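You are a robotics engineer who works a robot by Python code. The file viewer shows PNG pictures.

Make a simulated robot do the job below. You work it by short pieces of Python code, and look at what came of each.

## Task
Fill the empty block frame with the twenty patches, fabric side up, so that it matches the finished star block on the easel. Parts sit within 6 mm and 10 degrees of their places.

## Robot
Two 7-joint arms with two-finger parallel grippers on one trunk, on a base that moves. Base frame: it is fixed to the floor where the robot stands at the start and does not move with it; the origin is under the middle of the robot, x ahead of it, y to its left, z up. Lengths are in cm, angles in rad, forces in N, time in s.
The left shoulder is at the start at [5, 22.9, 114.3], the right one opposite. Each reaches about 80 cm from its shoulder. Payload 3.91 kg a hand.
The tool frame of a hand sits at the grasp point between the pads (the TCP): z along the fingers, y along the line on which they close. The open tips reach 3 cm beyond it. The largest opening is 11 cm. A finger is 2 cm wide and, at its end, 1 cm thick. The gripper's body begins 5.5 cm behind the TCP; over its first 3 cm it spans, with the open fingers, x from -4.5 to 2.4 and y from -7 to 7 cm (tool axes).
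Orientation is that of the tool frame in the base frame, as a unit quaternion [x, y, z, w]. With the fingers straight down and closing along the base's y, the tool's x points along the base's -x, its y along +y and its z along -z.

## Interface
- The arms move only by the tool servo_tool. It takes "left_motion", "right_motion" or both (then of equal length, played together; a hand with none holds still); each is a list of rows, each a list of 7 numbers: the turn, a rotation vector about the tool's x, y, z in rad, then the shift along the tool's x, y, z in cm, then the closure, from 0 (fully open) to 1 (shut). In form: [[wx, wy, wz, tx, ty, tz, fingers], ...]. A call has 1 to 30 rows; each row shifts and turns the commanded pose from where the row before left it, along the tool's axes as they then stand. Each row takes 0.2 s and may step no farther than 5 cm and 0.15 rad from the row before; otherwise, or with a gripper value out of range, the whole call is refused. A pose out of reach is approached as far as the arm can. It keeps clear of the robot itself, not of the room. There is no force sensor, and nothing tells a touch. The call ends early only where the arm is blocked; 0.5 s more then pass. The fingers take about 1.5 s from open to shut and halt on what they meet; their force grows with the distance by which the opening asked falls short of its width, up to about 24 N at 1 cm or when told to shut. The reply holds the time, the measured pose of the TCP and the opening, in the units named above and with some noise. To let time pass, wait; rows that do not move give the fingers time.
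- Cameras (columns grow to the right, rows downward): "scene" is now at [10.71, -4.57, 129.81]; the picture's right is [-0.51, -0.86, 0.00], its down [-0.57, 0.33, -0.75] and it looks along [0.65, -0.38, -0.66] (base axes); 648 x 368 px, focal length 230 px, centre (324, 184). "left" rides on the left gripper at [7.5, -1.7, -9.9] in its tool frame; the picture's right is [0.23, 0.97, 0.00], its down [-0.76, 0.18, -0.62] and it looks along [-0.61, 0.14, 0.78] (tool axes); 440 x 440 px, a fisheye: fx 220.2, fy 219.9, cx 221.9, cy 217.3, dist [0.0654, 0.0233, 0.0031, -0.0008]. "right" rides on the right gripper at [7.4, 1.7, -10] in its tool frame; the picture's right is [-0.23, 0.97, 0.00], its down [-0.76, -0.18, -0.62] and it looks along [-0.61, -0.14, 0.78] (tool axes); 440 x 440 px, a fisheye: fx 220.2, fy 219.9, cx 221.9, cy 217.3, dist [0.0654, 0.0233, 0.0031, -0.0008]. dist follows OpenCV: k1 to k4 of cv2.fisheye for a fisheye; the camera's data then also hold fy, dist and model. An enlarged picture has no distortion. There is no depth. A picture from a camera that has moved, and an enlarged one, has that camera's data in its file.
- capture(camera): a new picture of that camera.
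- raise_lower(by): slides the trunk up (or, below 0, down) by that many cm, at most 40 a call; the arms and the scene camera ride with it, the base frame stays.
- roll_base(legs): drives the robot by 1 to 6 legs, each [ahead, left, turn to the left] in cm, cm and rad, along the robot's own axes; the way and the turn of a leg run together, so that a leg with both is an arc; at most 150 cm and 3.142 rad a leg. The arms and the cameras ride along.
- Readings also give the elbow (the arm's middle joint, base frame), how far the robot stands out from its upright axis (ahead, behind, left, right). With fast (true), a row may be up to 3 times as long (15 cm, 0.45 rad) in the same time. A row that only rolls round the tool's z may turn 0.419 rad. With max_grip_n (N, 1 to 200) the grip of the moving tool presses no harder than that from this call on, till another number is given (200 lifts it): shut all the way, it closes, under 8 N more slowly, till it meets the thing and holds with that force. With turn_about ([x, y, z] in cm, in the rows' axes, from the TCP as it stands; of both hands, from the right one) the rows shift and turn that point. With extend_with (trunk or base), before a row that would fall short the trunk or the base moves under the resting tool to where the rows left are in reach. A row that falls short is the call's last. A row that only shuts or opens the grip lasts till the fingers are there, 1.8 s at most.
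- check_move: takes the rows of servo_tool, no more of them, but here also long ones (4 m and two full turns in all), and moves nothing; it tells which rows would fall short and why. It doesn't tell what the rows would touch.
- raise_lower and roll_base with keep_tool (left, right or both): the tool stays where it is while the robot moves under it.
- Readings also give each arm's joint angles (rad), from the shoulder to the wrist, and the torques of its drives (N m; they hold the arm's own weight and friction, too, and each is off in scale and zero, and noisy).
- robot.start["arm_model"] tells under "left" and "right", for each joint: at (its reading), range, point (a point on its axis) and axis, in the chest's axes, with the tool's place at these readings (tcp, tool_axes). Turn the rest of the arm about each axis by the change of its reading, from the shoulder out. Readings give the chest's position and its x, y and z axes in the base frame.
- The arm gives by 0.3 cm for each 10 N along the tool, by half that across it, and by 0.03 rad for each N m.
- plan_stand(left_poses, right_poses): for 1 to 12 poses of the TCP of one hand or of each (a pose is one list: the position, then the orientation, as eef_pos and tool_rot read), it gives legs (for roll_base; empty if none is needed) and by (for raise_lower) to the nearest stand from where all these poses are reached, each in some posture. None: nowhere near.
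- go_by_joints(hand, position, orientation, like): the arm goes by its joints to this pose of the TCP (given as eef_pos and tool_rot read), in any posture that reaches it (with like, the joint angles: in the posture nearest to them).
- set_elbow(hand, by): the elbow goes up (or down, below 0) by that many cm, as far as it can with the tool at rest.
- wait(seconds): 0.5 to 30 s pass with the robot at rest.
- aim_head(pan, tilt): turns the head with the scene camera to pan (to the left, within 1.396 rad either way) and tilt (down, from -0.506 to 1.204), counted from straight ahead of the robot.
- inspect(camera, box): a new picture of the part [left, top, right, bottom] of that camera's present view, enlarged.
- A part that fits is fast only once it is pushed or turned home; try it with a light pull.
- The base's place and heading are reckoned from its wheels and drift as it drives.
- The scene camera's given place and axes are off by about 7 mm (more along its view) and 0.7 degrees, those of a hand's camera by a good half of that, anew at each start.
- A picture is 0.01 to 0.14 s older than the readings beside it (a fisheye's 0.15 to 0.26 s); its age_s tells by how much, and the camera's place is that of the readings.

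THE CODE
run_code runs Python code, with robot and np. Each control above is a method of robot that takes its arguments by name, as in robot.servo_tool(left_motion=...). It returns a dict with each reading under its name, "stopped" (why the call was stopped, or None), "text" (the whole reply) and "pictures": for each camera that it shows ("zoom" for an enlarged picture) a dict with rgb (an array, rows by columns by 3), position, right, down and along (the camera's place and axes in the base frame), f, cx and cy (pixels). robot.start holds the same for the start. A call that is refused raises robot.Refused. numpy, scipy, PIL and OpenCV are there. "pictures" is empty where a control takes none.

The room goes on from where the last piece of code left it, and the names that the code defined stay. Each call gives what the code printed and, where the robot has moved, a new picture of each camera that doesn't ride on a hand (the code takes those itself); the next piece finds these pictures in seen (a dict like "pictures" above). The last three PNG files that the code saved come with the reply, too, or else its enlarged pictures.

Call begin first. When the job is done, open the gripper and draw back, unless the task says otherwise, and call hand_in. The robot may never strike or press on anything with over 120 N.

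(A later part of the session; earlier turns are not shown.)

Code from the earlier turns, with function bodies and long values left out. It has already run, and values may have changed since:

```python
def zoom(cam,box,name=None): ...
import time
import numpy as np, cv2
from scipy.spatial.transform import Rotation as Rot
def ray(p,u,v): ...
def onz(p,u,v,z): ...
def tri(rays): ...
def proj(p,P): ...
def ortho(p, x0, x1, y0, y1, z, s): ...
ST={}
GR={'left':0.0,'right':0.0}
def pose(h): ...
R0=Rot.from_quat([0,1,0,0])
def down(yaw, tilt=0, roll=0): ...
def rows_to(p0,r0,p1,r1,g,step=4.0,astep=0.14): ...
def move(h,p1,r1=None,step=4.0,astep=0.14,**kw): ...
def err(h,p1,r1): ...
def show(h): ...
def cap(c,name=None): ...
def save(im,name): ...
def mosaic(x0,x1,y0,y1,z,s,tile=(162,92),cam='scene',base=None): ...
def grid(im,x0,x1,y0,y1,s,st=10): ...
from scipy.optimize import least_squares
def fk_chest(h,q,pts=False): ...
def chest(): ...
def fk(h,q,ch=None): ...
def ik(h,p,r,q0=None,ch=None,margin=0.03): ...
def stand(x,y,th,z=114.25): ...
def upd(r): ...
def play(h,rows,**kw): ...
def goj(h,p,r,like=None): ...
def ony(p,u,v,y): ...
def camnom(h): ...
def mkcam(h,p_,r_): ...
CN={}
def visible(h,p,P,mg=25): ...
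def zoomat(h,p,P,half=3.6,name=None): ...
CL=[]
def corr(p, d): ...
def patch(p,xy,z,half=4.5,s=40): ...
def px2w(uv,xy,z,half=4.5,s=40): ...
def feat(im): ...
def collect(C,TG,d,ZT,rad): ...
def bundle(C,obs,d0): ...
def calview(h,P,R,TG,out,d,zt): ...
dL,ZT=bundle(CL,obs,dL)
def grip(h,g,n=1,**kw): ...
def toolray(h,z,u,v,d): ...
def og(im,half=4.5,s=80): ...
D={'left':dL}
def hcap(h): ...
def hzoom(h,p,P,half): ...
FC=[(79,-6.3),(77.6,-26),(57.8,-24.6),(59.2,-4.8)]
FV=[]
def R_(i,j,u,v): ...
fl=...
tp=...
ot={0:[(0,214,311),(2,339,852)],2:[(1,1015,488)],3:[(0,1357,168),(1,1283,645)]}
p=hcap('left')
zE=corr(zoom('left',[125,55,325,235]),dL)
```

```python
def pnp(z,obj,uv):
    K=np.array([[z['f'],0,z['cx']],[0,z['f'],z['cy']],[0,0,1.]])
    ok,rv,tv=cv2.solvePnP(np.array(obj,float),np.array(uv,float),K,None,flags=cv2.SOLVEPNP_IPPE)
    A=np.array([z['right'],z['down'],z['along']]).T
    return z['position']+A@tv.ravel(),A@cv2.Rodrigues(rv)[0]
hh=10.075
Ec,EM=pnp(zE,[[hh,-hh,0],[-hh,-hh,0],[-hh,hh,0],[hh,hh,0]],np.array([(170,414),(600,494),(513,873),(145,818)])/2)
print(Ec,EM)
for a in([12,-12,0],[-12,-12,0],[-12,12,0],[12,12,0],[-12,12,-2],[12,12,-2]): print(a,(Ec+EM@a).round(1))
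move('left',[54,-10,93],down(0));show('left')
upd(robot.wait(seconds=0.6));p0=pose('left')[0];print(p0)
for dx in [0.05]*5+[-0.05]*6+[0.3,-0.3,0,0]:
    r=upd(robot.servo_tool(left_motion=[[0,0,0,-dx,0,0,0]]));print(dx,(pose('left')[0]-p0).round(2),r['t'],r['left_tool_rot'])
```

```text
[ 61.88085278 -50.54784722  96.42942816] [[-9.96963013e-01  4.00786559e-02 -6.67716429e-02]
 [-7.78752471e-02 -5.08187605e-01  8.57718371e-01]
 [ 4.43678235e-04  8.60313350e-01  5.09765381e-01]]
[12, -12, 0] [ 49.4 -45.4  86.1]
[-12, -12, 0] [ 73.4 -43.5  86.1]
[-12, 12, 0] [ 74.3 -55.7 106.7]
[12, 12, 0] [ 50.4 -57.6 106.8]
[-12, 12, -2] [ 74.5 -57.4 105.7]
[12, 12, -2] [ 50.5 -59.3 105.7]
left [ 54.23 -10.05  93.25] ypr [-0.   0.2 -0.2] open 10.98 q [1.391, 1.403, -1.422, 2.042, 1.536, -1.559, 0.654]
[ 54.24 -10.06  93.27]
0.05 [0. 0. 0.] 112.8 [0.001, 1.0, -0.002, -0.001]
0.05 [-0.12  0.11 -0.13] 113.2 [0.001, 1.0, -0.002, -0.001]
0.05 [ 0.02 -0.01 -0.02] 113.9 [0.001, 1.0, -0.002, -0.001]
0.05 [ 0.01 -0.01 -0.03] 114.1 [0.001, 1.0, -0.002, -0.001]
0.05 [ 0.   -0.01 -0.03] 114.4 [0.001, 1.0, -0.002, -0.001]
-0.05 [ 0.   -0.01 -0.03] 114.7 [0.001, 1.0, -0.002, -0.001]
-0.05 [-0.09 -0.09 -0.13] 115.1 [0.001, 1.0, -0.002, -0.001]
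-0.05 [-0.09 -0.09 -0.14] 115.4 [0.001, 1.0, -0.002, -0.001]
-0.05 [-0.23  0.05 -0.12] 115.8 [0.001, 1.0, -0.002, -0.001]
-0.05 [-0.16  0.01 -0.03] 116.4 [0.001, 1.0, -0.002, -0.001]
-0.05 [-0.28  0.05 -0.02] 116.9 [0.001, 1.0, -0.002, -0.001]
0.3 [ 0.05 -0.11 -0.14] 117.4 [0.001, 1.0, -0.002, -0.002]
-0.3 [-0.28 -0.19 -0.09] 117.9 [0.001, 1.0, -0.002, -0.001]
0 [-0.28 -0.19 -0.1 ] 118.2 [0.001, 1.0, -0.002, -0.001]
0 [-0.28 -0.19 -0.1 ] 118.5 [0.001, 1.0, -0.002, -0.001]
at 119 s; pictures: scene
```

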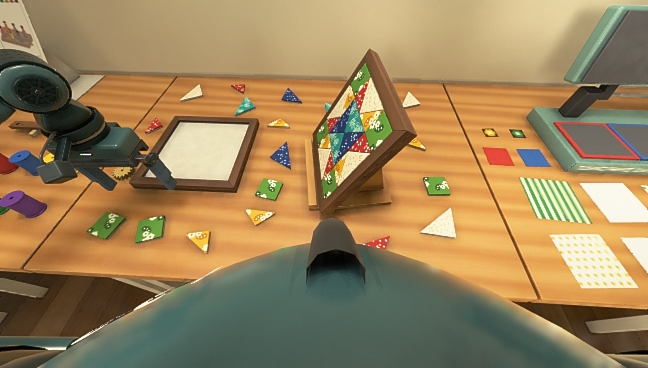

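```python
move('left',[52,-10,91],down(0));upd(robot.wait(seconds=0.6))
p=hcap('left');uv=proj(p,[47.2,-11,ZT]);box=[uv[0]-35,uv[1]-35,uv[0]+35,uv[1]+35]
z0=corr(zoom('left',box),dL);p0=pose('left')[0]
def gray(im): return feat(im)
f0=feat(patch(z0,[47.2,-11],ZT,2.0,60)[0])
def truemove():
    z=zoom('left',box);zz=dict(z0);zz['rgb']=z['rgb']
    f=feat(patch(zz,[47.2,-11],ZT,2.0,60)[0])
    W=np.eye(2,3,dtype=np.float32);sh=cv2.phaseCorrelate(f0,f)[0];W[:,2]=sh
    cc,W=cv2.findTransformECC(f0[20:-20,20:-20].copy(),f[20:-20,20:-20].copy(),W,cv2.MOTION_AFFINE,(3,60,1e-5),None,1)
    c=W@[100,100,1]-100;sc=np.sqrt(np.linalg.det(W[:,:2]))
    return np.round([c[1]/60,c[0]/60,-(sc-1)*15.6],3),(z['position']-zoom0pos).round(2)
zoom0pos=zoom('left',box)['position']
for dx in [0.05]*4+[-0.05]*5+[0.3,-0.3,0.15,-0.15,0]:
    r=upd(robot.servo_tool(left_motion=[[0,0,0,-dx,0,0,0]]));a=(pose('left')[0]-p0).round(2);upd(robot.wait(seconds=0.5));print(dx,a,(pose('left')[0]-p0).round(2),truemove())
```

```text
0.05 [ 0.   -0.01  0.  ] [-0.01 -0.01  0.  ] (array([-0.003, -0.006, -0.012]), array([ 0.  , -0.01,  0.  ]))
0.05 [ 0.13 -0.04 -0.16] [ 0.13 -0.06 -0.16] (array([ 0.101,  0.096, -0.008]), array([0.26, 0.12, 0.18]))
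Traceback (most recent call last):
  File "code26", line 16, in <module>
    r=upd(robot.servo_tool(left_motion=[[0,0,0,-dx,0,0,0]]));a=(pose('left')[0]-p0).round(2);upd(robot.wait(seconds=0.5));print(dx,a,(pose('left')[0]-p0).round(2),truemove())
                                                                                                                                                                   ~~~~~~~~^^
  File "code26", line 11, in truemove
    cc,W=cv2.findTransformECC(f0[20:-20,20:-20].copy(),f[20:-20,20:-20].copy(),W,cv2.MOTION_AFFINE,(3,60,1e-5),None,1)
         ~~~~~~~~~~~~~~~~~~~~^^^^^^^^^^^^^^^^^^^^^^^^^^^^^^^^^^^^^^^^^^^^^^^^^^^^^^^^^^^^^^^^^^^^^^^^^^^^^^^^^^^^^^^^^
cv2.error: OpenCV(4.12.0) /io/opencv/modules/video/src/ecc.cpp:589: error: (-7:Iterations do not converge) The algorithm stopped before its convergence. The correlation is going to be minimized. Images may be uncorrelated or non-overlapped in function 'findTransformECC'
at 123 s; pictures: scene, 264_zoom.png, 267_zoom.png, 270_zoom.png
```

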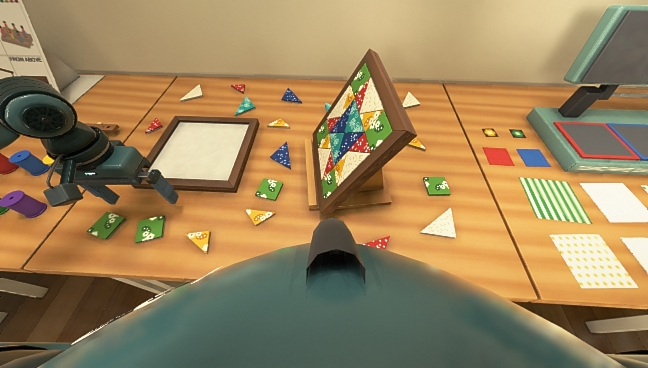

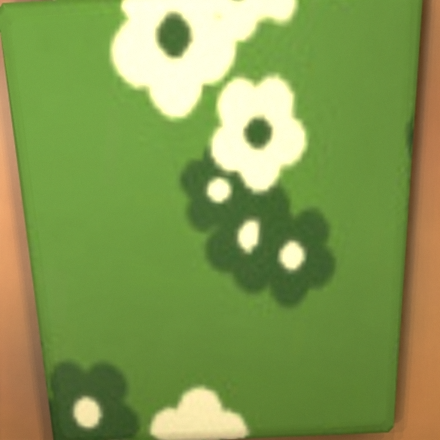

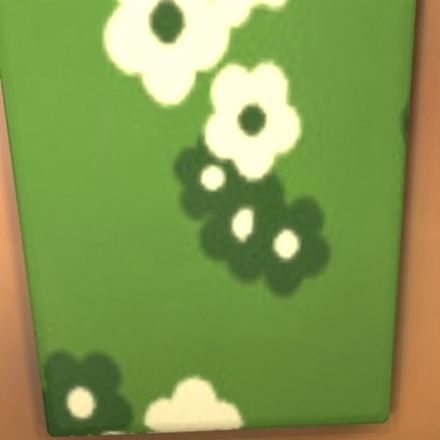

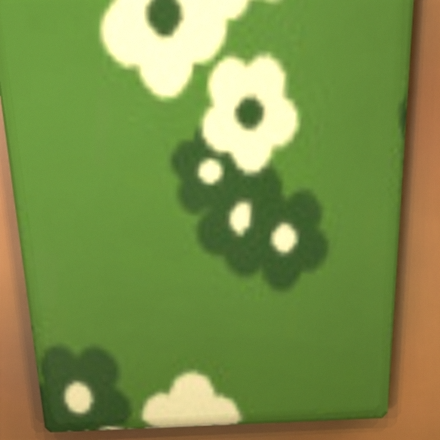

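```python
def camoff(h):
    t,M=CN[h];return t+M@D[h][3:]
def nadir(h,xy,yaw,z=93):
    R=down(yaw);o=R.apply(camoff(h));P=np.array([xy[0]-o[0],xy[1]-o[1],z])
    move(h,P,R);upd(robot.wait(seconds=0.5))
    return hcap(h)
RAW={}
for k,xy,yaw,half in [('green',(47.2,-11),0,3.8),('yellow',(44.7,-22),0,4),('blue',(65.5,-35),90,5.6),('red',(77.5,0),-90,4)]:
    p=nadir('left',xy,yaw,94);show('left')
    RAW[k]=(hzoom('left',p,[*xy,ZT],half),xy)
save(np.vstack([np.hstack([patch(RAW[k][0],RAW[k][1],ZT,6,60)[0] for k in ks]) for ks in(('green','yellow'),('blue','red'))]),'a.png')
```

```text
left [53.79 -9.6  94.02] ypr [ 0.3  0.  -0.1] open 10.98 q [1.382, 1.422, -1.389, 2.049, 1.548, -1.58, 0.649]
left [ 51.17 -20.21  94.12] ypr [-0.2  0.1 -0. ] open 10.98 q [1.454, 1.22, -1.466, 2.253, 1.539, -1.592, 1.049]
left [ 64.06 -28.87  94.05] ypr [89.9  0.1  0.1] open 10.98 q [1.477, 0.733, -1.471, 1.719, 1.511, -1.616, 2.569]
left [78.71 -6.37 93.8 ] ypr [-89.9   0.1   0.2] open 10.98 q [1.52, 0.592, -1.459, 0.581, 1.477, -1.578, -1.562]
at 134 s; pictures: scene, a.png
```

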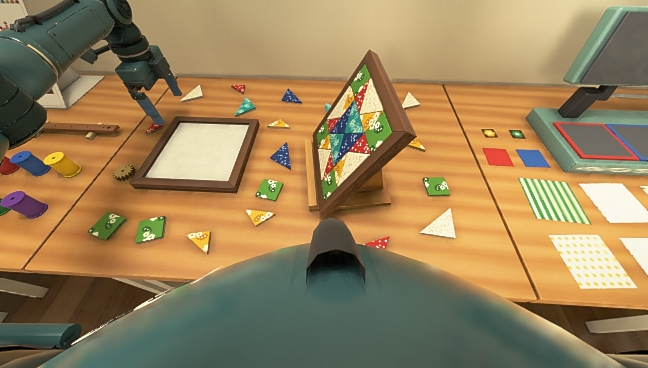

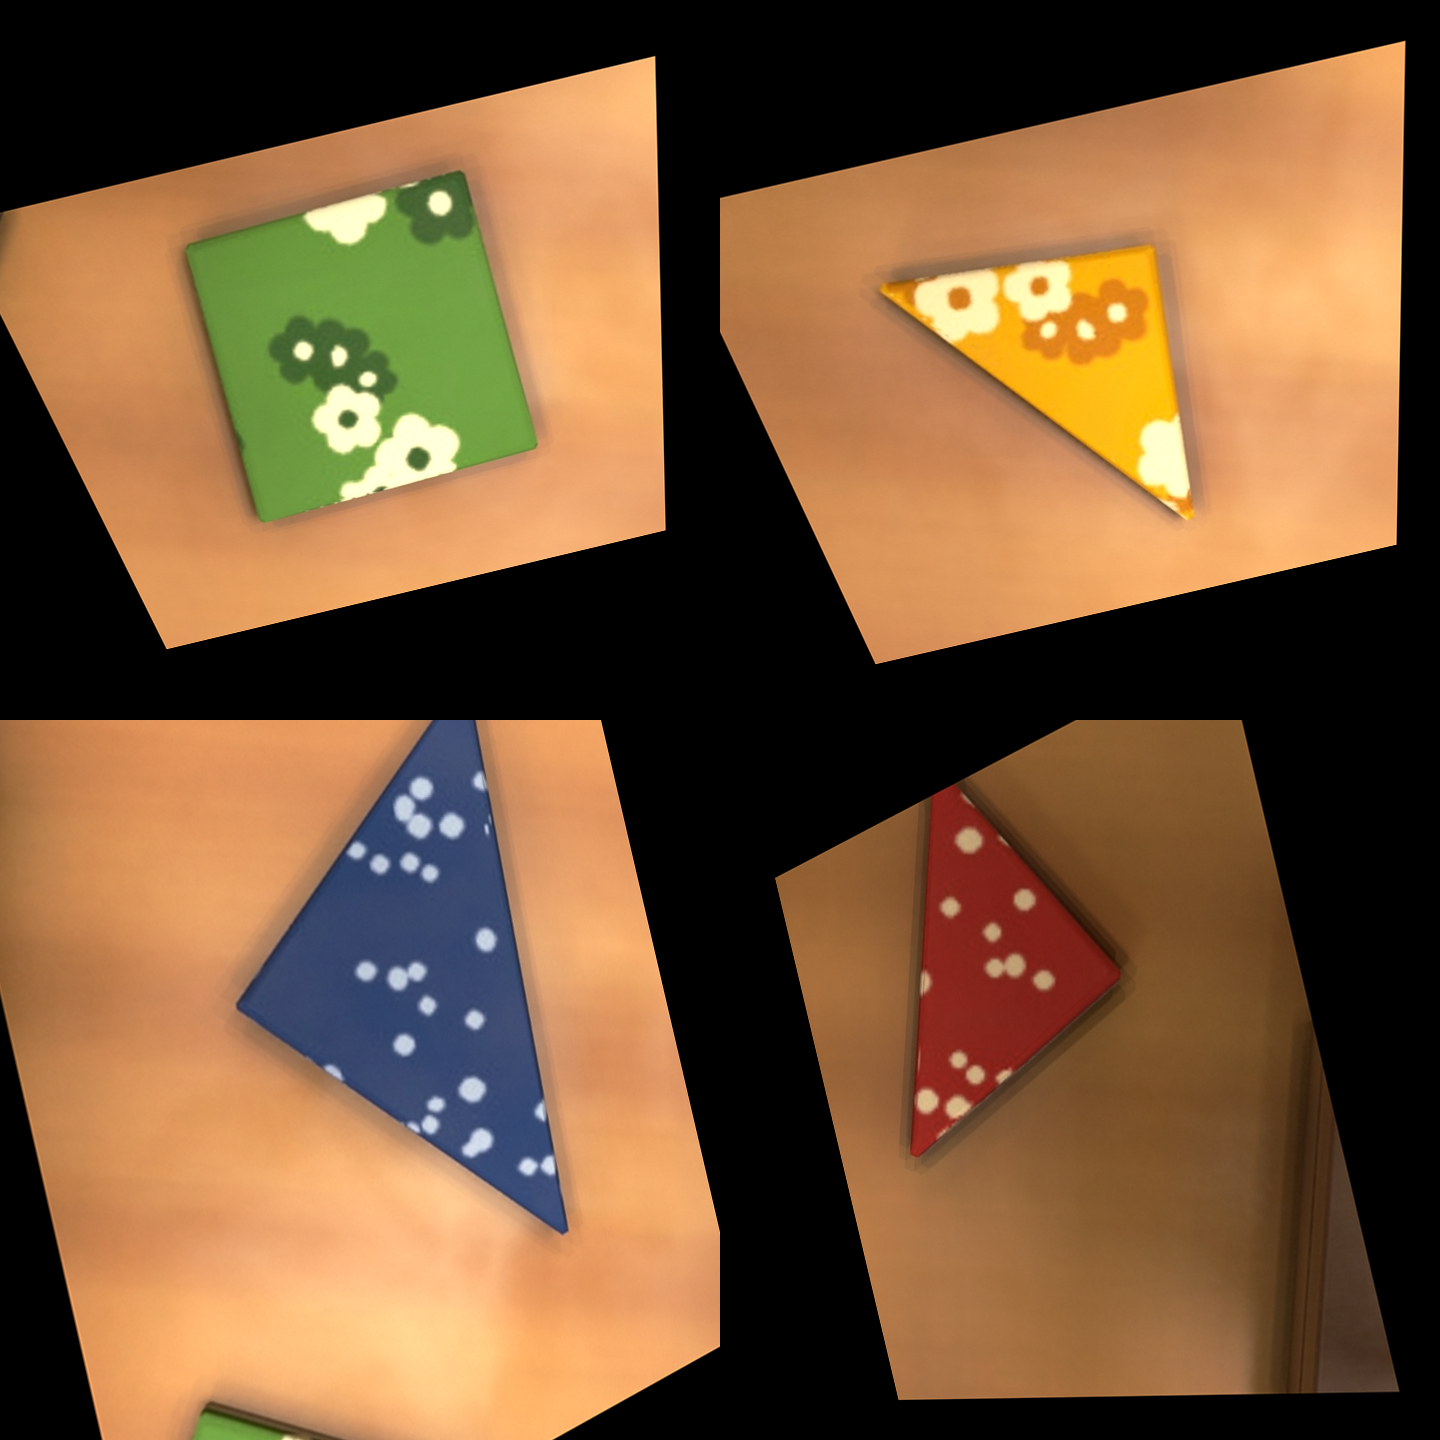

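```python
lib4='''
from scipy.ndimage import map_coordinates, gaussian_filter1d
SZ={'green':4.85,'yellow':3.36,'red':3.36,'blue':4.82,'teal':4.82,'cream':4.82}
def poly(k,sz=None):
    s=SZ[k] if sz is None else sz
    if k=='green': return np.array([[1,1],[-1,1],[-1,-1],[1,-1]])*s/2
    return np.array([[s,0],[0,s],[0,-s]],float)   # ccw, a = towards apex
def rot2(ph):
    c,s=np.cos(np.radians(ph)),np.sin(np.radians(ph));return np.array([[c,-s],[s,c]])
def l2w(ps,L,z):
    L=np.asarray(L,float);W=L@rot2(ps[2]).T+np.array(ps[:2])
    return np.concatenate([W,np.full(W.shape[:-1]+(1,),float(z))],-1)
def sample(p,W):
    uv=proj(p,W).astype(np.float32);sh=uv.shape[:-1]
    u=uv[...,0].reshape(sh[0],-1);v=uv[...,1].reshape(sh[0],-1)
    im=cv2.remap(p['rgb'],u,v,cv2.INTER_CUBIC,borderMode=cv2.BORDER_REPLICATE);h,w=p['rgb'].shape[:2]
    return im.reshape(sh+(3,)),((u>1)&(u<w-2)&(v>1)&(v<h-2)).reshape(sh)
def lgrid(k,s,pad):
    P=poly(k);a1,b1=P.max(0)+pad;a0,b0=P.min(0)-pad
    A=a1-(np.arange(int((a1-a0)*s))+.5)/s;Bb=b1-(np.arange(int((b1-b0)*s))+.5)/s
    return np.stack(np.meshgrid(A,Bb,indexing='ij'),-1)
def inside(k,L):
    P=poly(k);d=np.full(L.shape[:-1],99.)
    for i in range(len(P)):
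        e=P[(i+1)%len(P)]-P[i];n=np.array([-e[1],e[0]])/np.linalg.norm(e);d=np.minimum(d,(L-P[i])@n)
    return d
def edgefit(p,k,ps,z,freesize=True,rng=(0.4,0.15,0.1)):
    x=np.r_[ps,SZ[k]]
    for rg in rng:
        P=poly(k,x[3]);pts=[];ids=[]
        ts=np.arange(-rg,rg+1e-6,0.01)
        for i in range(len(P)):
            A,Bq=P[i],P[(i+1)%len(P)];e=Bq-A;n=np.array([e[1],-e[0]])/np.linalg.norm(e)
            c=A+np.linspace(.12,.88,40)[:,None]*e
            im,m=sample(p,l2w(x,c[:,None]+ts[None,:,None]*n,z))
            g=np.linalg.norm(gaussian_filter1d(im.astype(float),2,axis=1,order=1),axis=2)
            j=g.argmax(1)
            for a in range(40):
                if m[a].all(): pts.append(l2w(x,c[a]+ts[j[a]]*n,z)[:2]);ids.append(i)
        pts=np.array(pts);ids=np.array(ids)
        def f(y):
            P=poly(k,y[3] if freesize else None);L=(pts-y[:2])@rot2(y[2]);E=np.roll(P,-1,0)-P;N=np.c_[E[:,1],-E[:,0]]/np.linalg.norm(E,axis=1)[:,None]
            return ((L-P[ids])*N[ids]).sum(1)
        s=least_squares(f,x,loss='cauchy',f_scale=0.02);x=s.x
    return x,np.median(abs(s.fun))
CH={'green':(.3,.4,.3),'yellow':(0,.6,.4),'red':(0,.5,.5),'blue':(.5,.5,0),'teal':(.8,.1,.1),'cream':(0,.3,.7)}
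def feat2(im,k,m,s):
    g=np.log(im.astype(np.float32)@np.array(CH[k],np.float32)+40);m=m.astype(np.float32)
    G=lambda a,sg:cv2.GaussianBlur(a,(0,0),sg*s)
    return ((G(g*m,.035)/(G(m,.035)+1e-6)-G(g*m,.25)/(G(m,.25)+1e-6))*m).astype(np.float32)
TS=40
def mktemplate(p,k,ps,z):
    L=lgrid(k,TS,0.5);im,m=sample(p,l2w(ps,L,z));m&=inside(k,L)>0.13
    TP[k]=dict(L=L,im=im,m=m,f=feat2(im,k,m,TS))
def coarse(p,k,xy,z,rad=2.5,phs=None):
    s=16;T=TP[k];best=(-1,)
    cen=poly(k).mean(0)
    Lt=lgrid(k,s,0.0);a1,b1=T['L'][0,0]
    mp=lambda A:cv2.remap(A,((b1-Lt[...,1])*TS).astype(np.float32),((a1-Lt[...,0])*TS).astype(np.float32),cv2.INTER_LINEAR)
    tm=(inside(k,Lt)>0.35).astype(np.uint8)&(mp(T['m'].astype(np.float32))>.99)
    tf=mp(cv2.GaussianBlur(T['f'],(0,0),2.0))
    Lb=lgrid(k,s,rad)
    for ph in (np.arange(0,360,4.) if phs is None else phs):
        o=np.array(xy)-rot2(ph)@cen;ps=np.r_[o,ph]
        im,m=sample(p,l2w(ps,Lb,z));f=cv2.GaussianBlur(feat2(im,k,np.ones(m.shape),s),(0,0),.8)
        r=cv2.matchTemplate(f,tf,cv2.TM_CCOEFF_NORMED,mask=tm.astype(np.uint8));r[~np.isfinite(r)]=0;r[r>1.001]=0
        _,mx,_,(u,v)=cv2.minMaxLoc(r)
        if mx>best[0]: best=(mx,np.r_[l2w(ps,Lb[v,u]-Lt[0,0],z)[:2],ph])
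    return best[1],best[0]
def plane_pts(x,L):
    # x = [x,y,phi,z,tilt_a,tilt_b] : height rises by tilt per cm along a and b from the piece's middle
    W=l2w(x,L,x[3]);W[...,2]+=x[4]*L[...,0]+x[5]*L[...,1];return W
def fine(p,k,ps,z,free=3,occ=None,it=3):
    T=TP[k];L=T['L'];x=np.r_[ps[:3],z,0,0].astype(float)
    ins=inside(k,L);sel=(ins>0.2)&T['m'];sel[1::2]=False;sel[:,1::2]=False
    for n in range(it):
        W=plane_pts(x,L);im,m=sample(p,W)
        if occ is not None: m=m&~occ(p,W)
        m=m&T['m'];f=feat2(im,k,m,TS);tf=feat2(T['im'],k,m,TS)
        bl=[2.5,0.8,0.3,0.3][n];f=cv2.GaussianBlur(f,(0,0),bl);tf=cv2.GaussianBlur(tf,(0,0),bl)
        me=cv2.erode(m.astype(np.uint8),np.ones((5,5),np.uint8))>0;ss=sel&me
        if ss.sum()<150: return x,0.,0.
        t=tf[ss];t=(t-t.mean())/t.std();Ls=L[ss];x0=x.copy();a1,b1=L[0,0];o=np.array(p['position'])
        nrm=np.r_[-(rot2(x0[2])@x0[4:6]),1.];q0=np.r_[x0[:2],x0[3]]
        def g(y):
            xx=x0.copy();xx[:free]=y;Wd=plane_pts(xx,Ls)-o
            Q=o+Wd*(((q0-o)@nrm)/(Wd@nrm))[:,None]
            Lq=(Q[:,:2]-x0[:2])@rot2(x0[2])
            v=map_coordinates(f,[(a1-Lq[:,0])*TS,(b1-Lq[:,1])*TS],order=1,mode='nearest')
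            return (v-v.mean())/(v.std()+1e-9)-t
        def J(y):
            st=[.01,.01,.2,.02,.004,.004];return np.stack([(g(y+np.eye(free)[i]*st[i])-g(y-np.eye(free)[i]*st[i]))/(2*st[i]) for i in range(free)],1)
        s=least_squares(g,x0[:free],jac=J,x_scale=[1,1,20,2,.4,.4][:free],loss='soft_l1',f_scale=.7,max_nfev=25);x[:free]=s.x
    return x,float(1-np.mean(s.fun**2)/2),float(ss.sum()/sel.sum())
def draw(p,items,im=None,sc=1):
    im=p['rgb'].copy() if im is None else im
    if sc!=1: im=cv2.resize(im,None,fx=sc,fy=sc,interpolation=cv2.INTER_CUBIC)
    for W,col in items:
        W=np.asarray(W);Wd=np.concatenate([W[i]+np.linspace(0,1,8)[:,None]*(W[(i+1)%len(W)]-W[i]) for i in range(len(W))])
        uv=(proj(p,Wd)+.5)*sc-.5
        if abs(uv).max()<9000: cv2.polylines(im,[np.round(uv*8).astype(np.int32)],True,col,1,cv2.LINE_AA,3)
    return im
'''
open('/workdir/lib4.py','w').write(lib4); exec(lib4);TP={}
xy=(79,1.2);p=nadir('left',(78.3,1.2),-90,94);RAW['red']=(hzoom('left',p,[*xy,ZT],4.5),xy)
def init_from(k,xy,pts):
    W=px2w(np.array(pts,float),xy,ZT,6,60)[:,:2]
    if k=='green':
        d=(W[0]+W[1])/2-W.mean(0);return np.r_[W.mean(0),np.degrees(np.arctan2(d[1],d[0]))]
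    o=(W[1]+W[2])/2;d=W[0]-o;return np.r_[o,np.degrees(np.arctan2(d[1],d[0]))]
# green: 'up' side is such that the lone dark flower is at the lower right
ini={'green':init_from('green',RAW['green'][1],[(185,245),(261,523),(538,446),(464,170)]),
'yellow':init_from('yellow',RAW['yellow'][1],[(434,245),(157,286),(473,522)]),
'blue':init_from('blue',RAW['blue'][1],[(235,285),(465,-52),(568,516)]),
'red':init_from('red',(77.5,0),[(402,252),(215,42),(192,440)])}
ims=[];PS={}
for k in ini:
    x,e=edgefit(RAW[k][0],k,ini[k],ZT);print(k,x.round(3),e);PS[k]=x
    ims.append(draw(RAW[k][0],[(l2w(x,poly(k,x[3]),ZT),(255,0,255))],sc=1.5))
save(np.vstack([np.hstack(ims[:2]),np.hstack(ims[2:])]),'a.png')
```

```text
green [ 47.427 -11.037 105.171   4.813] 0.0005983441459567196
yellow [ 43.934 -21.236 -36.666   3.346] 0.0007634562607587991
blue [ 67.576 -37.639 100.263   4.819] 0.0007989878098552703
red [ 79.494   2.726 -93.501   3.36 ] 0.0011689163109344283
at 135 s; pictures: scene, a.png
```

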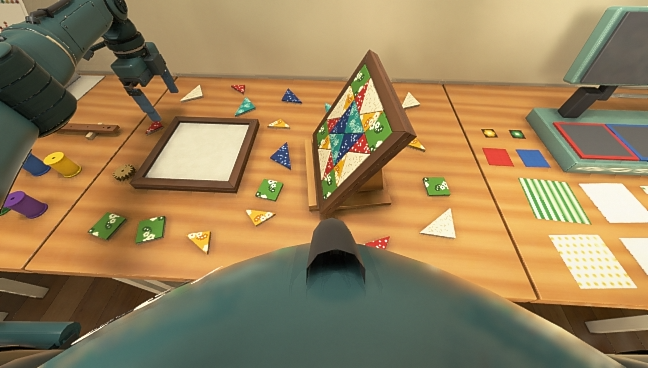

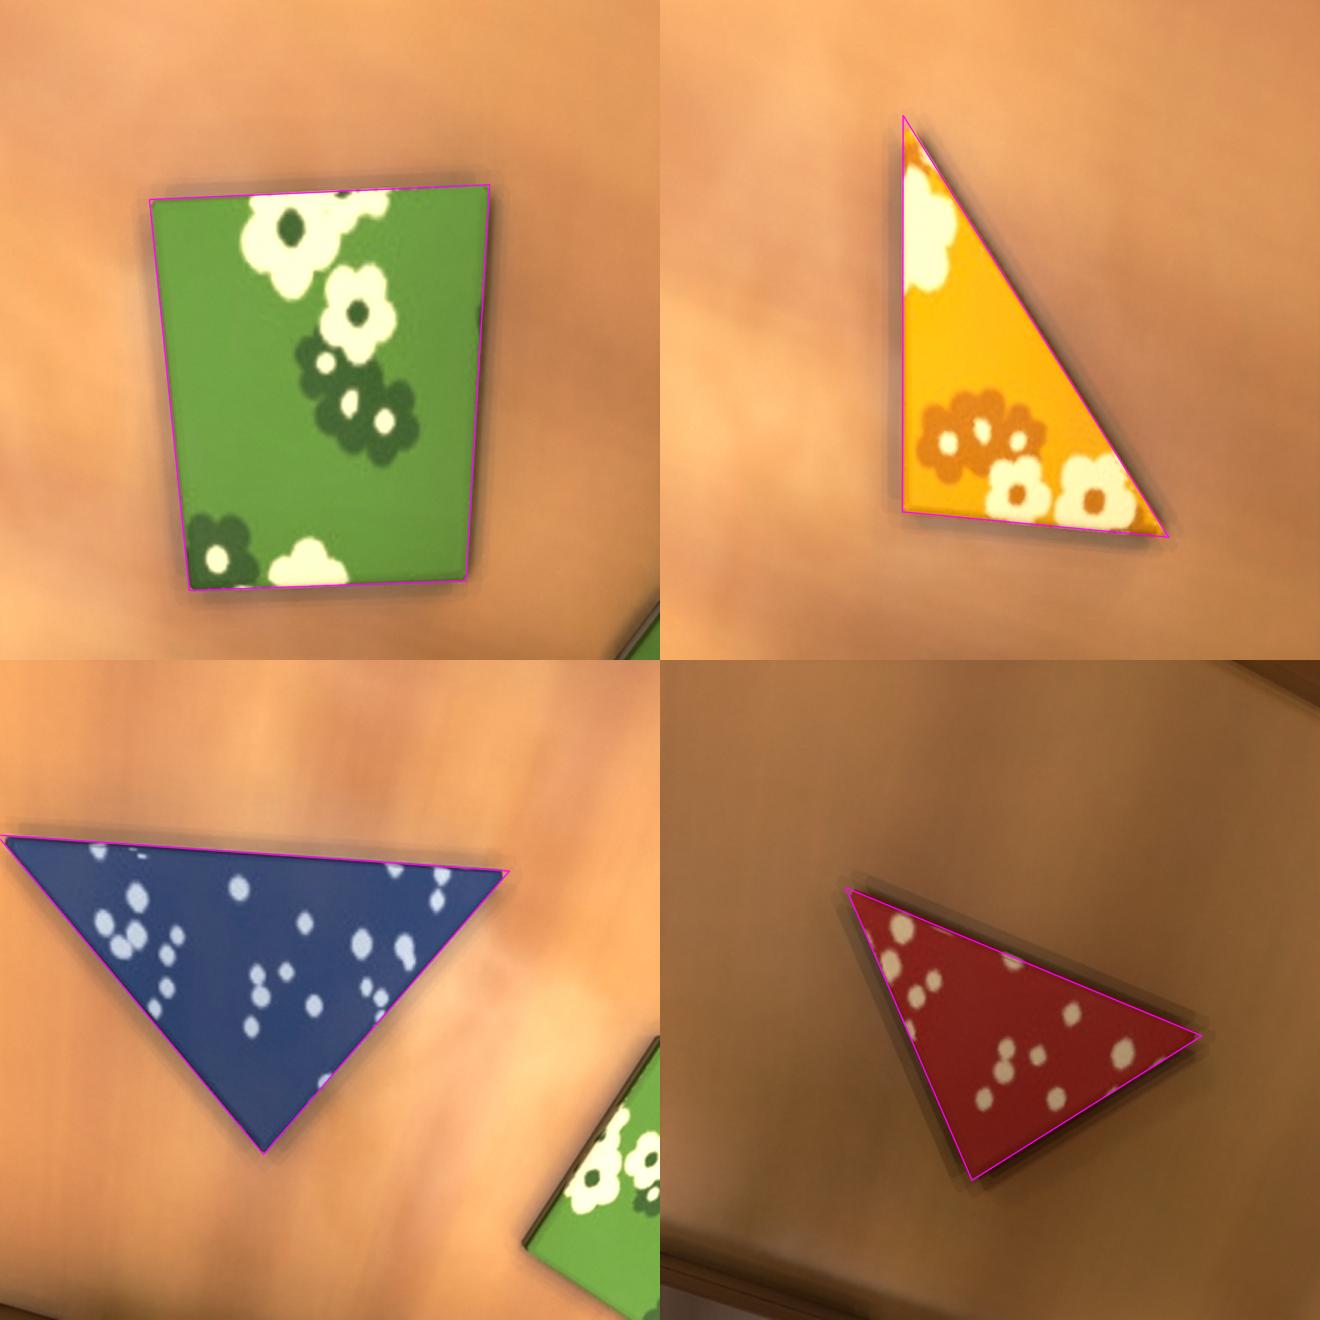

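```python
SZ.update(yellow=3.354,red=3.354)
def maketp(p,k,ini):
    x,e=edgefit(p,k,ini,ZT);cz=p['position'][2]
    z=cz-(cz-ZT)*SZ[k]/x[3]
    x,e=edgefit(p,k,x[:3],z);mktemplate(p,k,x[:3],z);print(k,'z',round(z,2),x.round(3))
for k in ini: maketp(RAW[k][0],k,PS[k][:3])
move('left',[52,-10,90],down(0));upd(robot.wait(seconds=0.6))
p=hcap('left');uv=proj(p,[47.4,-11,ZT]);box=[uv[0]-50,uv[1]-50,uv[0]+50,uv[1]+50]
z0=corr(zoom('left',box),dL);p0=pose('left')[0];f0=fk('left',ST['left_joint angles'])[0]
t0=time.time();ps,sc=coarse(z0,'green',[47.4,-11],ZT);print(ps,sc,time.time()-t0)
x0,sc,fr=fine(z0,'green',ps,ZT,4);print(x0,sc,fr,time.time()-t0)
for dx in [0.05]*4+[-0.05]*5+[0.3,-0.3,0.15,-0.15,0]:
    r=upd(robot.servo_tool(left_motion=[[0,0,0,-dx,0,0,0]]));upd(robot.wait(seconds=0.5))
    z=corr(zoom('left',box),dL);zz=dict(z0);zz['rgb']=z['rgb']
    x,sc,fr=fine(zz,'green',x0,ZT,4)
    print(dx,'tcp',(pose('left')[0]-p0).round(2),'cam',(z['position']-z0['position']).round(2),'fk',(fk('left',ST['left_joint angles'])[0]-f0).round(2),'true',(x0-x)[[0,1,3,2]].round(2),round(sc,2))
save(TP['green']['im'],'a.png')
```

```text
green z 84.63 [ 47.428 -11.036 105.16    4.85 ]
yellow z 84.72 [ 43.934 -21.235 -36.687   3.354]
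blue z 84.78 [ 67.575 -37.639 100.276   4.818]
red z 84.81 [ 79.491   2.724 -93.49    3.355]
[ 47.35447664 -11.0757636  104.        ] 0.9561224579811096 1.642669439315796
[ 47.37894    -11.04916935 105.09313549  84.80895926   0.
   0.        ] 0.9990753531455994 1.0 2.2390077114105225
0.05 tcp [0.1  0.11 0.13] cam [0.06 0.07 0.05] fk [0.14 0.07 0.1 ] true [ 0.12  0.1   0.11 -0.02] 1.0
0.05 tcp [0.09 0.11 0.12] cam [0.06 0.07 0.05] fk [0.14 0.07 0.1 ] true [ 0.11  0.1   0.1  -0.04] 1.0
0.05 tcp [0.32 0.22 0.11] cam [0.18 0.12 0.  ] fk [0.25 0.01 0.14] true [ 0.13  0.11  0.1  -0.02] 1.0
0.05 tcp [0.25 0.24 0.17] cam [0.15 0.23 0.04] fk [0.2  0.06 0.2 ] true [ 0.22  0.1   0.21 -0.04] 1.0
-0.05 tcp [0.24 0.25 0.17] cam [0.15 0.24 0.04] fk [0.2  0.06 0.2 ] true [ 0.21  0.11  0.21 -0.03] 1.0
-0.05 tcp [0.23 0.26 0.15] cam [-0.01  0.25 -0.01] fk [0.13 0.22 0.22] true [ 0.11  0.21  0.21 -0.03] 1.0
-0.05 tcp [0.23 0.26 0.15] cam [-0.01  0.25 -0.01] fk [0.13 0.22 0.22] true [ 0.12  0.21  0.21 -0.04] 1.0
-0.05 tcp [-0.02  0.16  0.11] cam [-0.02  0.21  0.05] fk [0.06 0.17 0.2 ] true [ 0.08  0.2   0.21 -0.05] 1.0
-0.05 tcp [-0.03  0.17  0.1 ] cam [-0.02  0.22  0.05] fk [0.05 0.17 0.2 ] true [ 0.01  0.21  0.21 -0.02] 1.0
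0.3 tcp [0.19 0.22 0.26] cam [ 0.2  -0.01  0.01] fk [0.21 0.16 0.17] true [ 0.22  0.21  0.21 -0.03] 1.0
-0.3 tcp [0.08 0.3  0.2 ] cam [0.06 0.18 0.  ] fk [0.05 0.17 0.2 ] true [ 0.01  0.2   0.2  -0.03] 1.0
0.15 tcp [0.12 0.28 0.17] cam [0.18 0.06 0.03] fk [0.15 0.21 0.25] true [ 0.12  0.21  0.2  -0.04] 1.0
-0.15 tcp [-0.07  0.41  0.25] cam [-0.03  0.17  0.01] fk [-0.05  0.23  0.22] true [-0.09  0.21  0.2  -0.02] 1.0
0 tcp [-0.07  0.41  0.25] cam [-0.03  0.17  0.01] fk [-0.05  0.23  0.22] true [-0.09  0.21  0.2  -0.02] 1.0
at 152 s; pictures: scene, a.png
```

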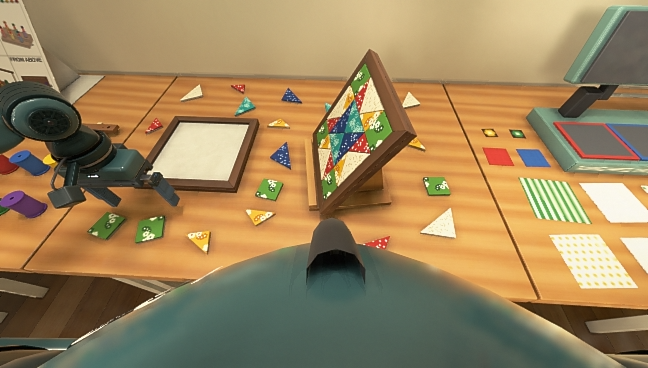

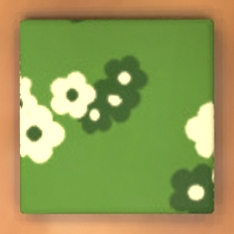

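```python
old=CN['left'][0].copy()
ts=np.array([c['pose'][1].inv().apply(c['p']['position']-c['pose'][0]) for c in CL]);print(ts.mean(0),ts.std(0))
Ms=Rot.from_matrix([c['pose'][1].inv().as_matrix()@np.array([c['p']['right'],c['p']['down'],c['p']['along']]).T for c in CL])
print((Ms*Ms.mean().inv()).as_rotvec().std(0))
CN['left']=(ts.mean(0),Ms.mean().as_matrix())
TIP={'left':np.array([0.04,0.01,3.09])+CN['left'][0]-old};print(TIP)
lib5='''
def camT(h):
    t,M=CN[h];return t+M@D[h][3:],M@Rot.from_rotvec(D[h][:3]).as_matrix()
def toolof(h,p):
    t,M=camT(h);A=np.array([p['right'],p['down'],p['along']]).T;R=A@M.T
    return p['position']-R@t,Rot.from_matrix(R)
def raybox(o,d,lo,hi):
    with np.errstate(divide='ignore',invalid='ignore'):
        t1=(np.array(lo)-o)/d;t2=(np.array(hi)-o)/d
    a=np.minimum(t1,t2).max(-1);b=np.maximum(t1,t2).min(-1)
    return (b>a)&(b>0)&(a<1)
def mkocc(h,op,held=None,mg=0.12):
    def occ(p,W):
        P,R=toolof(h,p);Rm=R.as_matrix();o=(p['position']-P)@Rm;d=(W-p['position'])@Rm
        m=raybox(o,d,[-4.7,-7.6,-9],[2.6,7.6,-5.2])
        for s in(-1,1):
            for x,y1,z0,z1 in((1.0,1.05,1.2,3.05),(1.25,1.75,-5.5,1.4)):
                ys=sorted([s*(op/2-mg),s*(op/2+y1+mg)]);m|=raybox(o,d,[-x-mg,ys[0],z0],[x+mg,ys[1],z1+mg])
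        if held is not None:
            k,x=held
            for dz in(0,-.4,-.8):
                Dw=W-p['position'];t=(x[3]+dz-p['position'][2])/Dw[...,2];Q=p['position']+Dw*t[...,None]
                m|=(inside(k,(Q[...,:2]-x[:2])@rot2(x[2]))>-mg)&(t<1.001)
        return m
    return occ
FH={'in':10.075,'out':12.075}
def framefit(pics,F,occ=None,useinner=True,free=(0,1,2,3),rng=(0.5,0.2,0.1),dbg=None,fitsize=False):
    # F=[x,y,phi,ztop]
    F=np.array(F,float);ex=np.zeros(2)
    for rg in rng:
        ob=[];ts=np.arange(-rg,rg+1e-6,0.0125)
        for p in pics:
            cl=(p['position'][:2]-F[:2])@rot2(F[2])
            for i in range(4):
                n=rot2(90*i)@[1,0];e=np.array([-n[1],n[0]]);cn=cl@n
                eds=[]
                if cn<FH['out']-1.0: eds.append((FH['out']+ex[0]-.04,-.04,0,1))
                if useinner and cn<FH['in']-1.0: eds.append((FH['in']+ex[1],-.8,1,-1))
                for r,dz,ty,sg in eds:
                    c=n*r+np.linspace(-r+.7,r-.7,70)[:,None]*e
                    W=l2w(F,c[:,None]+ts[None,:,None]*n,F[3]+dz);im,m=sample(p,W)
                    if occ is not None: m&=~occ(p,W)
                    ok=m.all(1)
                    if ty==1 and callable(useinner): ok&=useinner(c)
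                    g=sg*gaussian_filter1d(im.astype(float)[...,:2].mean(-1),2.5,axis=1,order=1);j=g.argmax(1)
                    for a in np.where(ok&(j>1)&(j<len(ts)-2)&(g.max(1)>1.0))[0]:
                        ob.append((*p['position'],*(W[a,j[a]]-p['position']),*n,r-ex[ty],dz,ty))
        ob=np.array(ob)
        if len(ob)<15: return F,9,0
        fr=list(free)
        def f(y):
            G=F.copy();G[fr]=y[:len(fr)];e2=y[len(fr):] if fitsize else ex
            t=(G[3]+ob[:,9]-ob[:,2])/ob[:,5];Q=ob[:,:2]+ob[:,3:5]*t[:,None]
            return np.r_[(((Q-G[:2])@rot2(G[2]))*ob[:,6:8]).sum(1)-ob[:,8]-e2[ob[:,10].astype(int)],(G-F)*[.02,.02,.01,.05]]
        s=least_squares(f,np.r_[F[fr],ex] if fitsize else F[fr],loss='cauchy',f_scale=0.03);F[fr]=s.x[:len(fr)]
        if fitsize: ex=s.x[len(fr):]
    if dbg is not None:
        r=s.fun[:-4]
        for ty in(0,1):
            for i in range(4):
                m=(ob[:,10]==ty)&(ob[:,6:8]@(rot2(90*i)@[1,0])>.9)
                if m.any(): dbg.append((ty,i,int(m.sum()),round(float(np.median(r[m])),3)))
        if fitsize: dbg.append(ex)
    return F,float(np.median(abs(s.fun[:-4]))),len(ob)
def sq(r): return np.array([[1,1],[-1,1],[-1,-1],[1,-1]])*r
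def quads(h,p,F,half=7.0,c=6):
    return [hzoom(h,p,l2w(F,q,F[3]),half) for q in sq(c)]
def topview(pics,F,r=13,s=40,z=None,occ=None):
    A=r-(np.arange(int(2*r*s))+.5)/s;L=np.stack(np.meshgrid(A,A,indexing='ij'),-1);W=l2w(F,L,F[3] if z is None else z)
    out=np.zeros(L.shape[:2]+(3,),np.uint8);best=np.full(L.shape[:2],-1.)
    for p in pics:
        im,m=sample(p,W);uv=proj(p,W);q=np.where(m,1000-np.abs(uv-220).max(-1),-1) if p.get('model')!='fisheye' else np.where(m,0,-1)
        if occ is not None: q=np.where(m&occ(p,W),q*0.001,q)
        u=q>best;out[u]=im[u];best[u]=q[u]
    return out
def tvdraw(im,polys,r=13,s=40):
    im=im.copy()
    for L,col in polys:
        uv=np.c_[(r-L[:,1])*s-.5,(r-L[:,0])*s-.5];cv2.polylines(im,[np.round(uv*8).astype(np.int32)],True,col,1,cv2.LINE_AA,3)
    return im
'''
open('/workdir/lib5.py','w').write(lib5); exec(lib5)
F=np.array([69.0,-15.38,-4.0,86.0])
SV=[]
for P,R in [([71,-15,101],down(-4)),([68,-13,99],down(86)),([69,-18,103],down(-94))]:
    move('left',P,R);upd(robot.wait(seconds=0.5))
    p=hcap('left');zs=quads('left',p,F);SV.append(zs)
    dbg=[];print(framefit(zs,F,mkocc('left',11),dbg=dbg),dbg)
dbg=[];print(framefit(sum(SV,[]),F,mkocc('left',11),dbg=dbg,fitsize=True),dbg)
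Fz=framefit(SV[0],F,mkocc('left',11))[0]
save(tvdraw(topview(SV[0],Fz),[(sq(10.075),(255,0,255)),(sq(12.075),(255,0,255))]),'a.png')
```

```text
[ 7.47893362 -1.7430414  -9.90064953] [0.10069685 0.10370397 0.05815576]
[0.00145173 0.0014151  0.00158091]
{'left': array([ 0.04274015, -0.05312697,  3.03616817])}
(array([ 68.94522469, -15.45682324,  -4.0603353 ,  86.01657748]), 0.012377525538925127, 526) [(0, 0, 63, -0.013), (0, 1, 53, -0.025), (0, 2, 38, -0.0), (0, 3, 59, -0.013), (1, 0, 79, 0.012), (1, 1, 82, 0.013), (1, 2, 81, -0.0), (1, 3, 71, 0.012)]
(array([ 68.94618691, -15.26754382,  -3.99189606,  85.98849987]), 0.015077771186424727, 499) [(0, 0, 59, -0.006), (0, 1, 59, -0.026), (0, 2, 52, -0.008), (0, 3, 27, 0.033), (1, 0, 71, 0.018), (1, 1, 73, -0.002), (1, 2, 81, 0.014), (1, 3, 77, -0.03)]
(array([ 68.92737683, -15.37725243,  -3.81317814,  85.99042517]), 0.011720376554963607, 549) [(0, 0, 67, -0.012), (0, 1, 39, -0.0), (0, 2, 61, -0.013), (0, 3, 62, -0.001), (1, 0, 82, 0.013), (1, 1, 81, -0.0), (1, 2, 76, 0.012), (1, 3, 81, 0.012)]
(array([ 68.92777755, -15.33891496,  -3.91910996,  86.21930309]), 0.014473926520480004, 1447) [(0, 0, 190, 0.001), (0, 1, 113, 0.0), (0, 2, 150, 0.001), (0, 3, 99, 0.003), (1, 0, 232, 0.003), (1, 1, 197, -0.011), (1, 2, 238, 0.003), (1, 3, 228, 0.005), array([-0.11260624, -0.07786122])]
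at 162 s; pictures: scene, a.png
```

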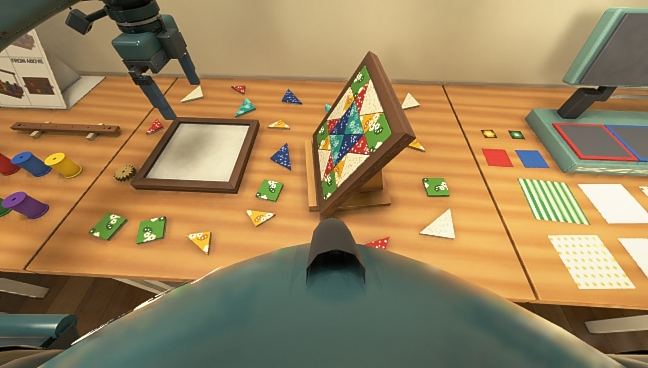

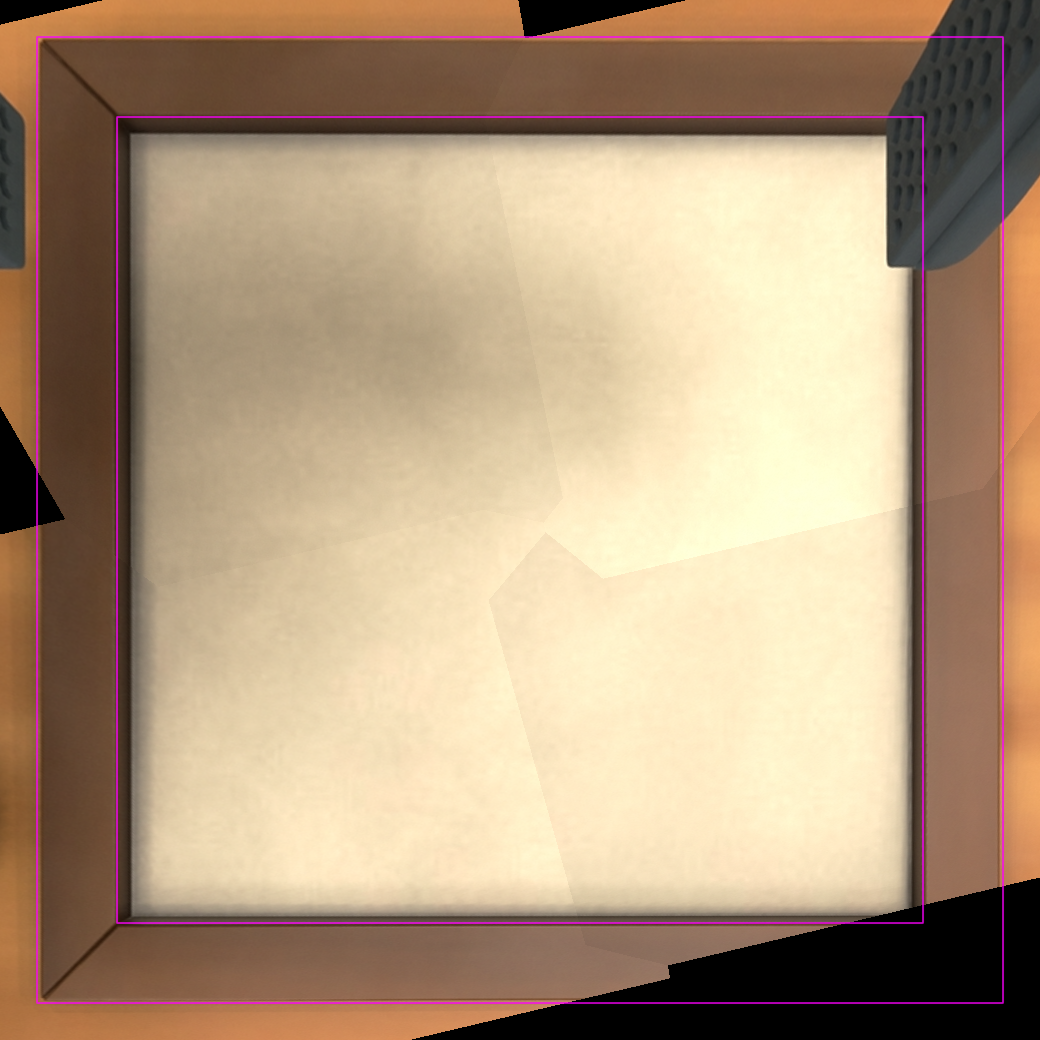

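```python
lib6='''
ZT=84.8
def wrap(a): return (a+180)%360-180
YW={'left':(-205,155),'right':(-155,205)}
def curyaw(h):
    y=(pose(h)[1]*R0.inv()).as_euler('ZYX',degrees=True)[0]
    c=YAW[h];return c+wrap(y-c)
def go(h,P,yaw=None,tilt=0,step=4.0,**kw):
    # straight line, yaw unwrapped
    p0,r0=pose(h);y0=curyaw(h);yaw=y0 if yaw is None else yaw
    t0=(Rot.from_euler('z',-y0,degrees=True)*r0*R0.inv()).as_rotvec();t1=(down(0,tilt)*R0.inv()).as_rotvec()
    P=np.array(P,float)
    n=max(1,int(np.ceil(max(np.linalg.norm(P-p0)/step,(abs(np.radians(yaw-y0))+np.linalg.norm(t1-t0))/0.14))))
    rows=[];pa,ra=p0,r0
    for i in range(1,n+1):
        a=i/n;pb=p0+a*(P-p0);rb=Rot.from_euler('z',y0+a*(yaw-y0),degrees=True)*Rot.from_rotvec(t0+a*(t1-t0))*R0
        rows.append([*map(float,(ra.inv()*rb).as_rotvec()),*map(float,ra.inv().apply(pb-pa)),GR[h]]);pa,ra=pb,rb
    for i in range(0,n,30):
        r=upd(robot.servo_tool(**{h+'_motion':rows[i:i+30]},**kw))
        YAW[h]=y0+min(i+30,n)/n*(yaw-y0)
        if r.get('stopped') or ST['short']:
            YAW[h]=y0+(i+min(i+30,n))/2/n*(yaw-y0);YAW[h]=curyaw(h);raise RuntimeError('move ended early')
    return r
def rel(h,p,P1,R1,step=1.0):
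    P0,Rr=toolof(h,p)
    r=play(h,rows_to(P0,Rr,P1,R1,GR[h],step,0.05))
    if r.get('stopped') or ST['short']: raise RuntimeError('move ended early')
def settle(t=0.5): upd(robot.wait(seconds=t))
def opening(h,w): grip(h,float(np.clip(1-w/11.05,0,1)))
def gpt(k): return np.array([0.,0.]) if k=='green' else np.array([SZ[k]/2-0.02,0])
def cen(k,x): return l2w(x,poly(k).mean(0),x[3] if len(x)>3 else ZT)
def zoompoly(h,p,W,mg=0.5):
    W=np.asarray(W);c=W.mean(0);W=c+(W-c)*(1+mg/np.linalg.norm(W-c,axis=1))[:,None]
    uv=proj(p,W);lo,hi=uv.min(0),uv.max(0);m=(lo+hi)/2;w=max((hi-lo).max()/2*1.08,34)
    box=[float(np.clip(m[0]-w,0,400)),float(np.clip(m[1]-w,0,400)),float(np.clip(m[0]+w,40,440)),float(np.clip(m[1]+w,40,440))]
    return corr(zoom(h,box),D[h])
def see(h,k,x,free=4,search=0.,p=None,held=None):
    p=p or hcap(h);z=zoompoly(h,p,l2w(x,poly(k),x[3]),0.6+search)
    if search>0:
        ps,sc=coarse(z,k,cen(k,x)[:2],x[3],search,phs=x[2]+np.arange(-16,17,4.));x=np.r_[ps,x[3]]
    y,sc,fr=fine(z,k,x,x[3],free,mkocc(h,ST[h+'_opening'],held))
    LAST['z']=z;LAST['p']=p
    return y,sc,fr,z
def find(h,k,xy,rad=2.5,z0=None):
    z0=z0 or ZT
    p=hcap(h);z=hzoom(h,p,[*xy,z0],(3.4 if k in('green','red','yellow') else 5)+rad*.7)
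    ps,sc=coarse(z,k,xy,z0,rad)
    y,sc2,fr,z=see(h,k,np.r_[ps,z0],4,p=p)
    print('found',k,y[:4].round(2),round(sc,2),round(sc2,2),round(fr,2))
    if sc2<0.8: raise RuntimeError('poor match')
    return y
def intool(h,k,x,z):
    # piece pose in the tool's axes: grasp point offset, yaw, depth of the top face above the tips, tilts
    P,R=toolof(h,z);g=plane_pts(x,gpt(k));a=plane_pts(x,gpt(k)+[1,0])-g;b=plane_pts(x,gpt(k)+[0,1])-g
    o=R.inv().apply(g-P)-TIP[h];a=R.inv().apply(a);b=R.inv().apply(b)
    return dict(x=o[0],y=o[1],depth=-o[2],ang=np.degrees(np.arctan2(a[1],a[0])),ta=-np.degrees(a[2]),tb=-np.degrees(b[2]))
def fmt(d): return ' '.join('%s %.2f'%(k,v) for k,v in d.items())
def hold(h,k,x,z):
    P,R=toolof(h,z);HELD[h]=(k,R.inv().apply(plane_pts(x,np.array([[0,0],[1.,0],[0,1.]]))-P))
def heldpose(h,p=None,PR=None):
    k,T=HELD[h];P,R=PR or toolof(h,p);W=P+R.apply(T);a=W[1]-W[0];b=W[2]-W[0]
    return np.r_[W[0,:2],np.degrees(np.arctan2(a[1],a[0])),W[0,2],a[2],b[2]]
def seeheld(h,p=None,store=True,say=True):
    p=p or hcap(h);k=HELD[h][0];x=heldpose(h,p)
    y,sc,fr,z=see(h,k,x,6,p=p)
    if say: print('  held',fmt(intool(h,k,y,z)),'sc %.2f %.2f'%(sc,fr),'open',ST[h+'_opening'])
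    if sc<0.8: raise RuntimeError('held piece not matched')
    if store: hold(h,k,y,z)
    return y,z
def graspR(x,yaw0,tilt=0):
    yaw=yaw0+((x[2]-yaw0+45)%90-45);return yaw,down(yaw,tilt)
def tipoff(h,R,tilt):
    o=R.apply(TIP[h]);o[2]-=abs(np.sin(np.radians(tilt)))*0.95;return o
def approach(h,k,x,yaw,depth=0.38,tilt=0,extra=1.6):
    opening(h,SZ[k]+extra)
    yaw,R=graspR(x,yaw,tilt);g=l2w(x,gpt(k),x[3])
    P=g-tipoff(h,R,tilt)
    if pose(h)[0][2]>P[2]+3: go(h,[P[0],P[1],max(P[2]+4,min(pose(h)[0][2],P[2]+8))],yaw,tilt)
    go(h,P+[0,0,1.8],yaw,tilt,step=2.5);settle()
    for n,dz in enumerate([0.35,-depth,-depth,-depth,-depth]):
        y,sc,fr,z=see(h,k,x,4,search=0.7 if n==0 else 0)
        if sc<0.8: raise RuntimeError('poor match %.2f'%sc)
        x=y;yaw,R=graspR(x,yaw,tilt);P=l2w(x,gpt(k),x[3]+dz)-tipoff(h,R,tilt)
        P0,Rr=toolof(h,z);e=Rr.inv().apply(P-P0);ea=np.degrees((Rr.inv()*R).magnitude())
        print('  to go',(P-P0).round(2),'deg %.1f'%ea,'sc %.2f'%sc,'z %.2f'%x[3])
        if n>=2 and abs(e[0])<0.15 and abs(e[1])<0.2 and abs((P-P0)[2])<0.065 and ea<1.5: break
        if n==4: break
        rel(h,z,P,R);settle()
    hold(h,k,x,z)
    return x
def shut(h,n=8):
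    grip(h,1.0,max_grip_n=n);settle(0.6)
    return seeheld(h)
def lift(h,dz,step=1.5):
    P,R=pose(h);r=play(h,rows_to(P,R,P+[0,0,dz],R,GR[h],step))
    if r.get('stopped') or ST['short']: raise RuntimeError('move ended early')
def pic(h,name='a.png',extra=()):
    p=hcap(h);z=corr(zoom(h,[130,70,310,250]),D[h]);it=list(extra)
    if HELD.get(h): it.append((plane_pts(heldpose(h,z),poly(HELD[h][0])),(255,0,255)))
    im=draw(z,it,sc=1.6)
    if name: save(im,name)
    return im
'''
open('/workdir/lib6.py','w').write(lib6); exec(lib6)
LAST={};HELD={};YAW={'left':-94,'right':0}
go('left',[49,-11,95],15);settle()
x=find('left','green',(47.4,-11))
x=approach('left','green',x,105)
pic('left');show('left')
```

```text
found green [ 47.35 -11.08 105.13  84.73] 0.95 1.0 1.0
  to go [ 0.1   0.08 -1.52] deg 0.3 sc 1.00 z 84.75
  to go [-0.02  0.02 -0.78] deg 0.3 sc 1.00 z 84.82
  to go [0.04 0.02 0.06] deg 0.6 sc 1.00 z 84.71
left [ 47.4  -11.01  87.27] ypr [105.1   0.2   0.4] open 6.42 q [1.173, 1.543, -1.464, 2.25, 1.386, -1.356, 2.578]
at 174 s; pictures: scene, a.png
```

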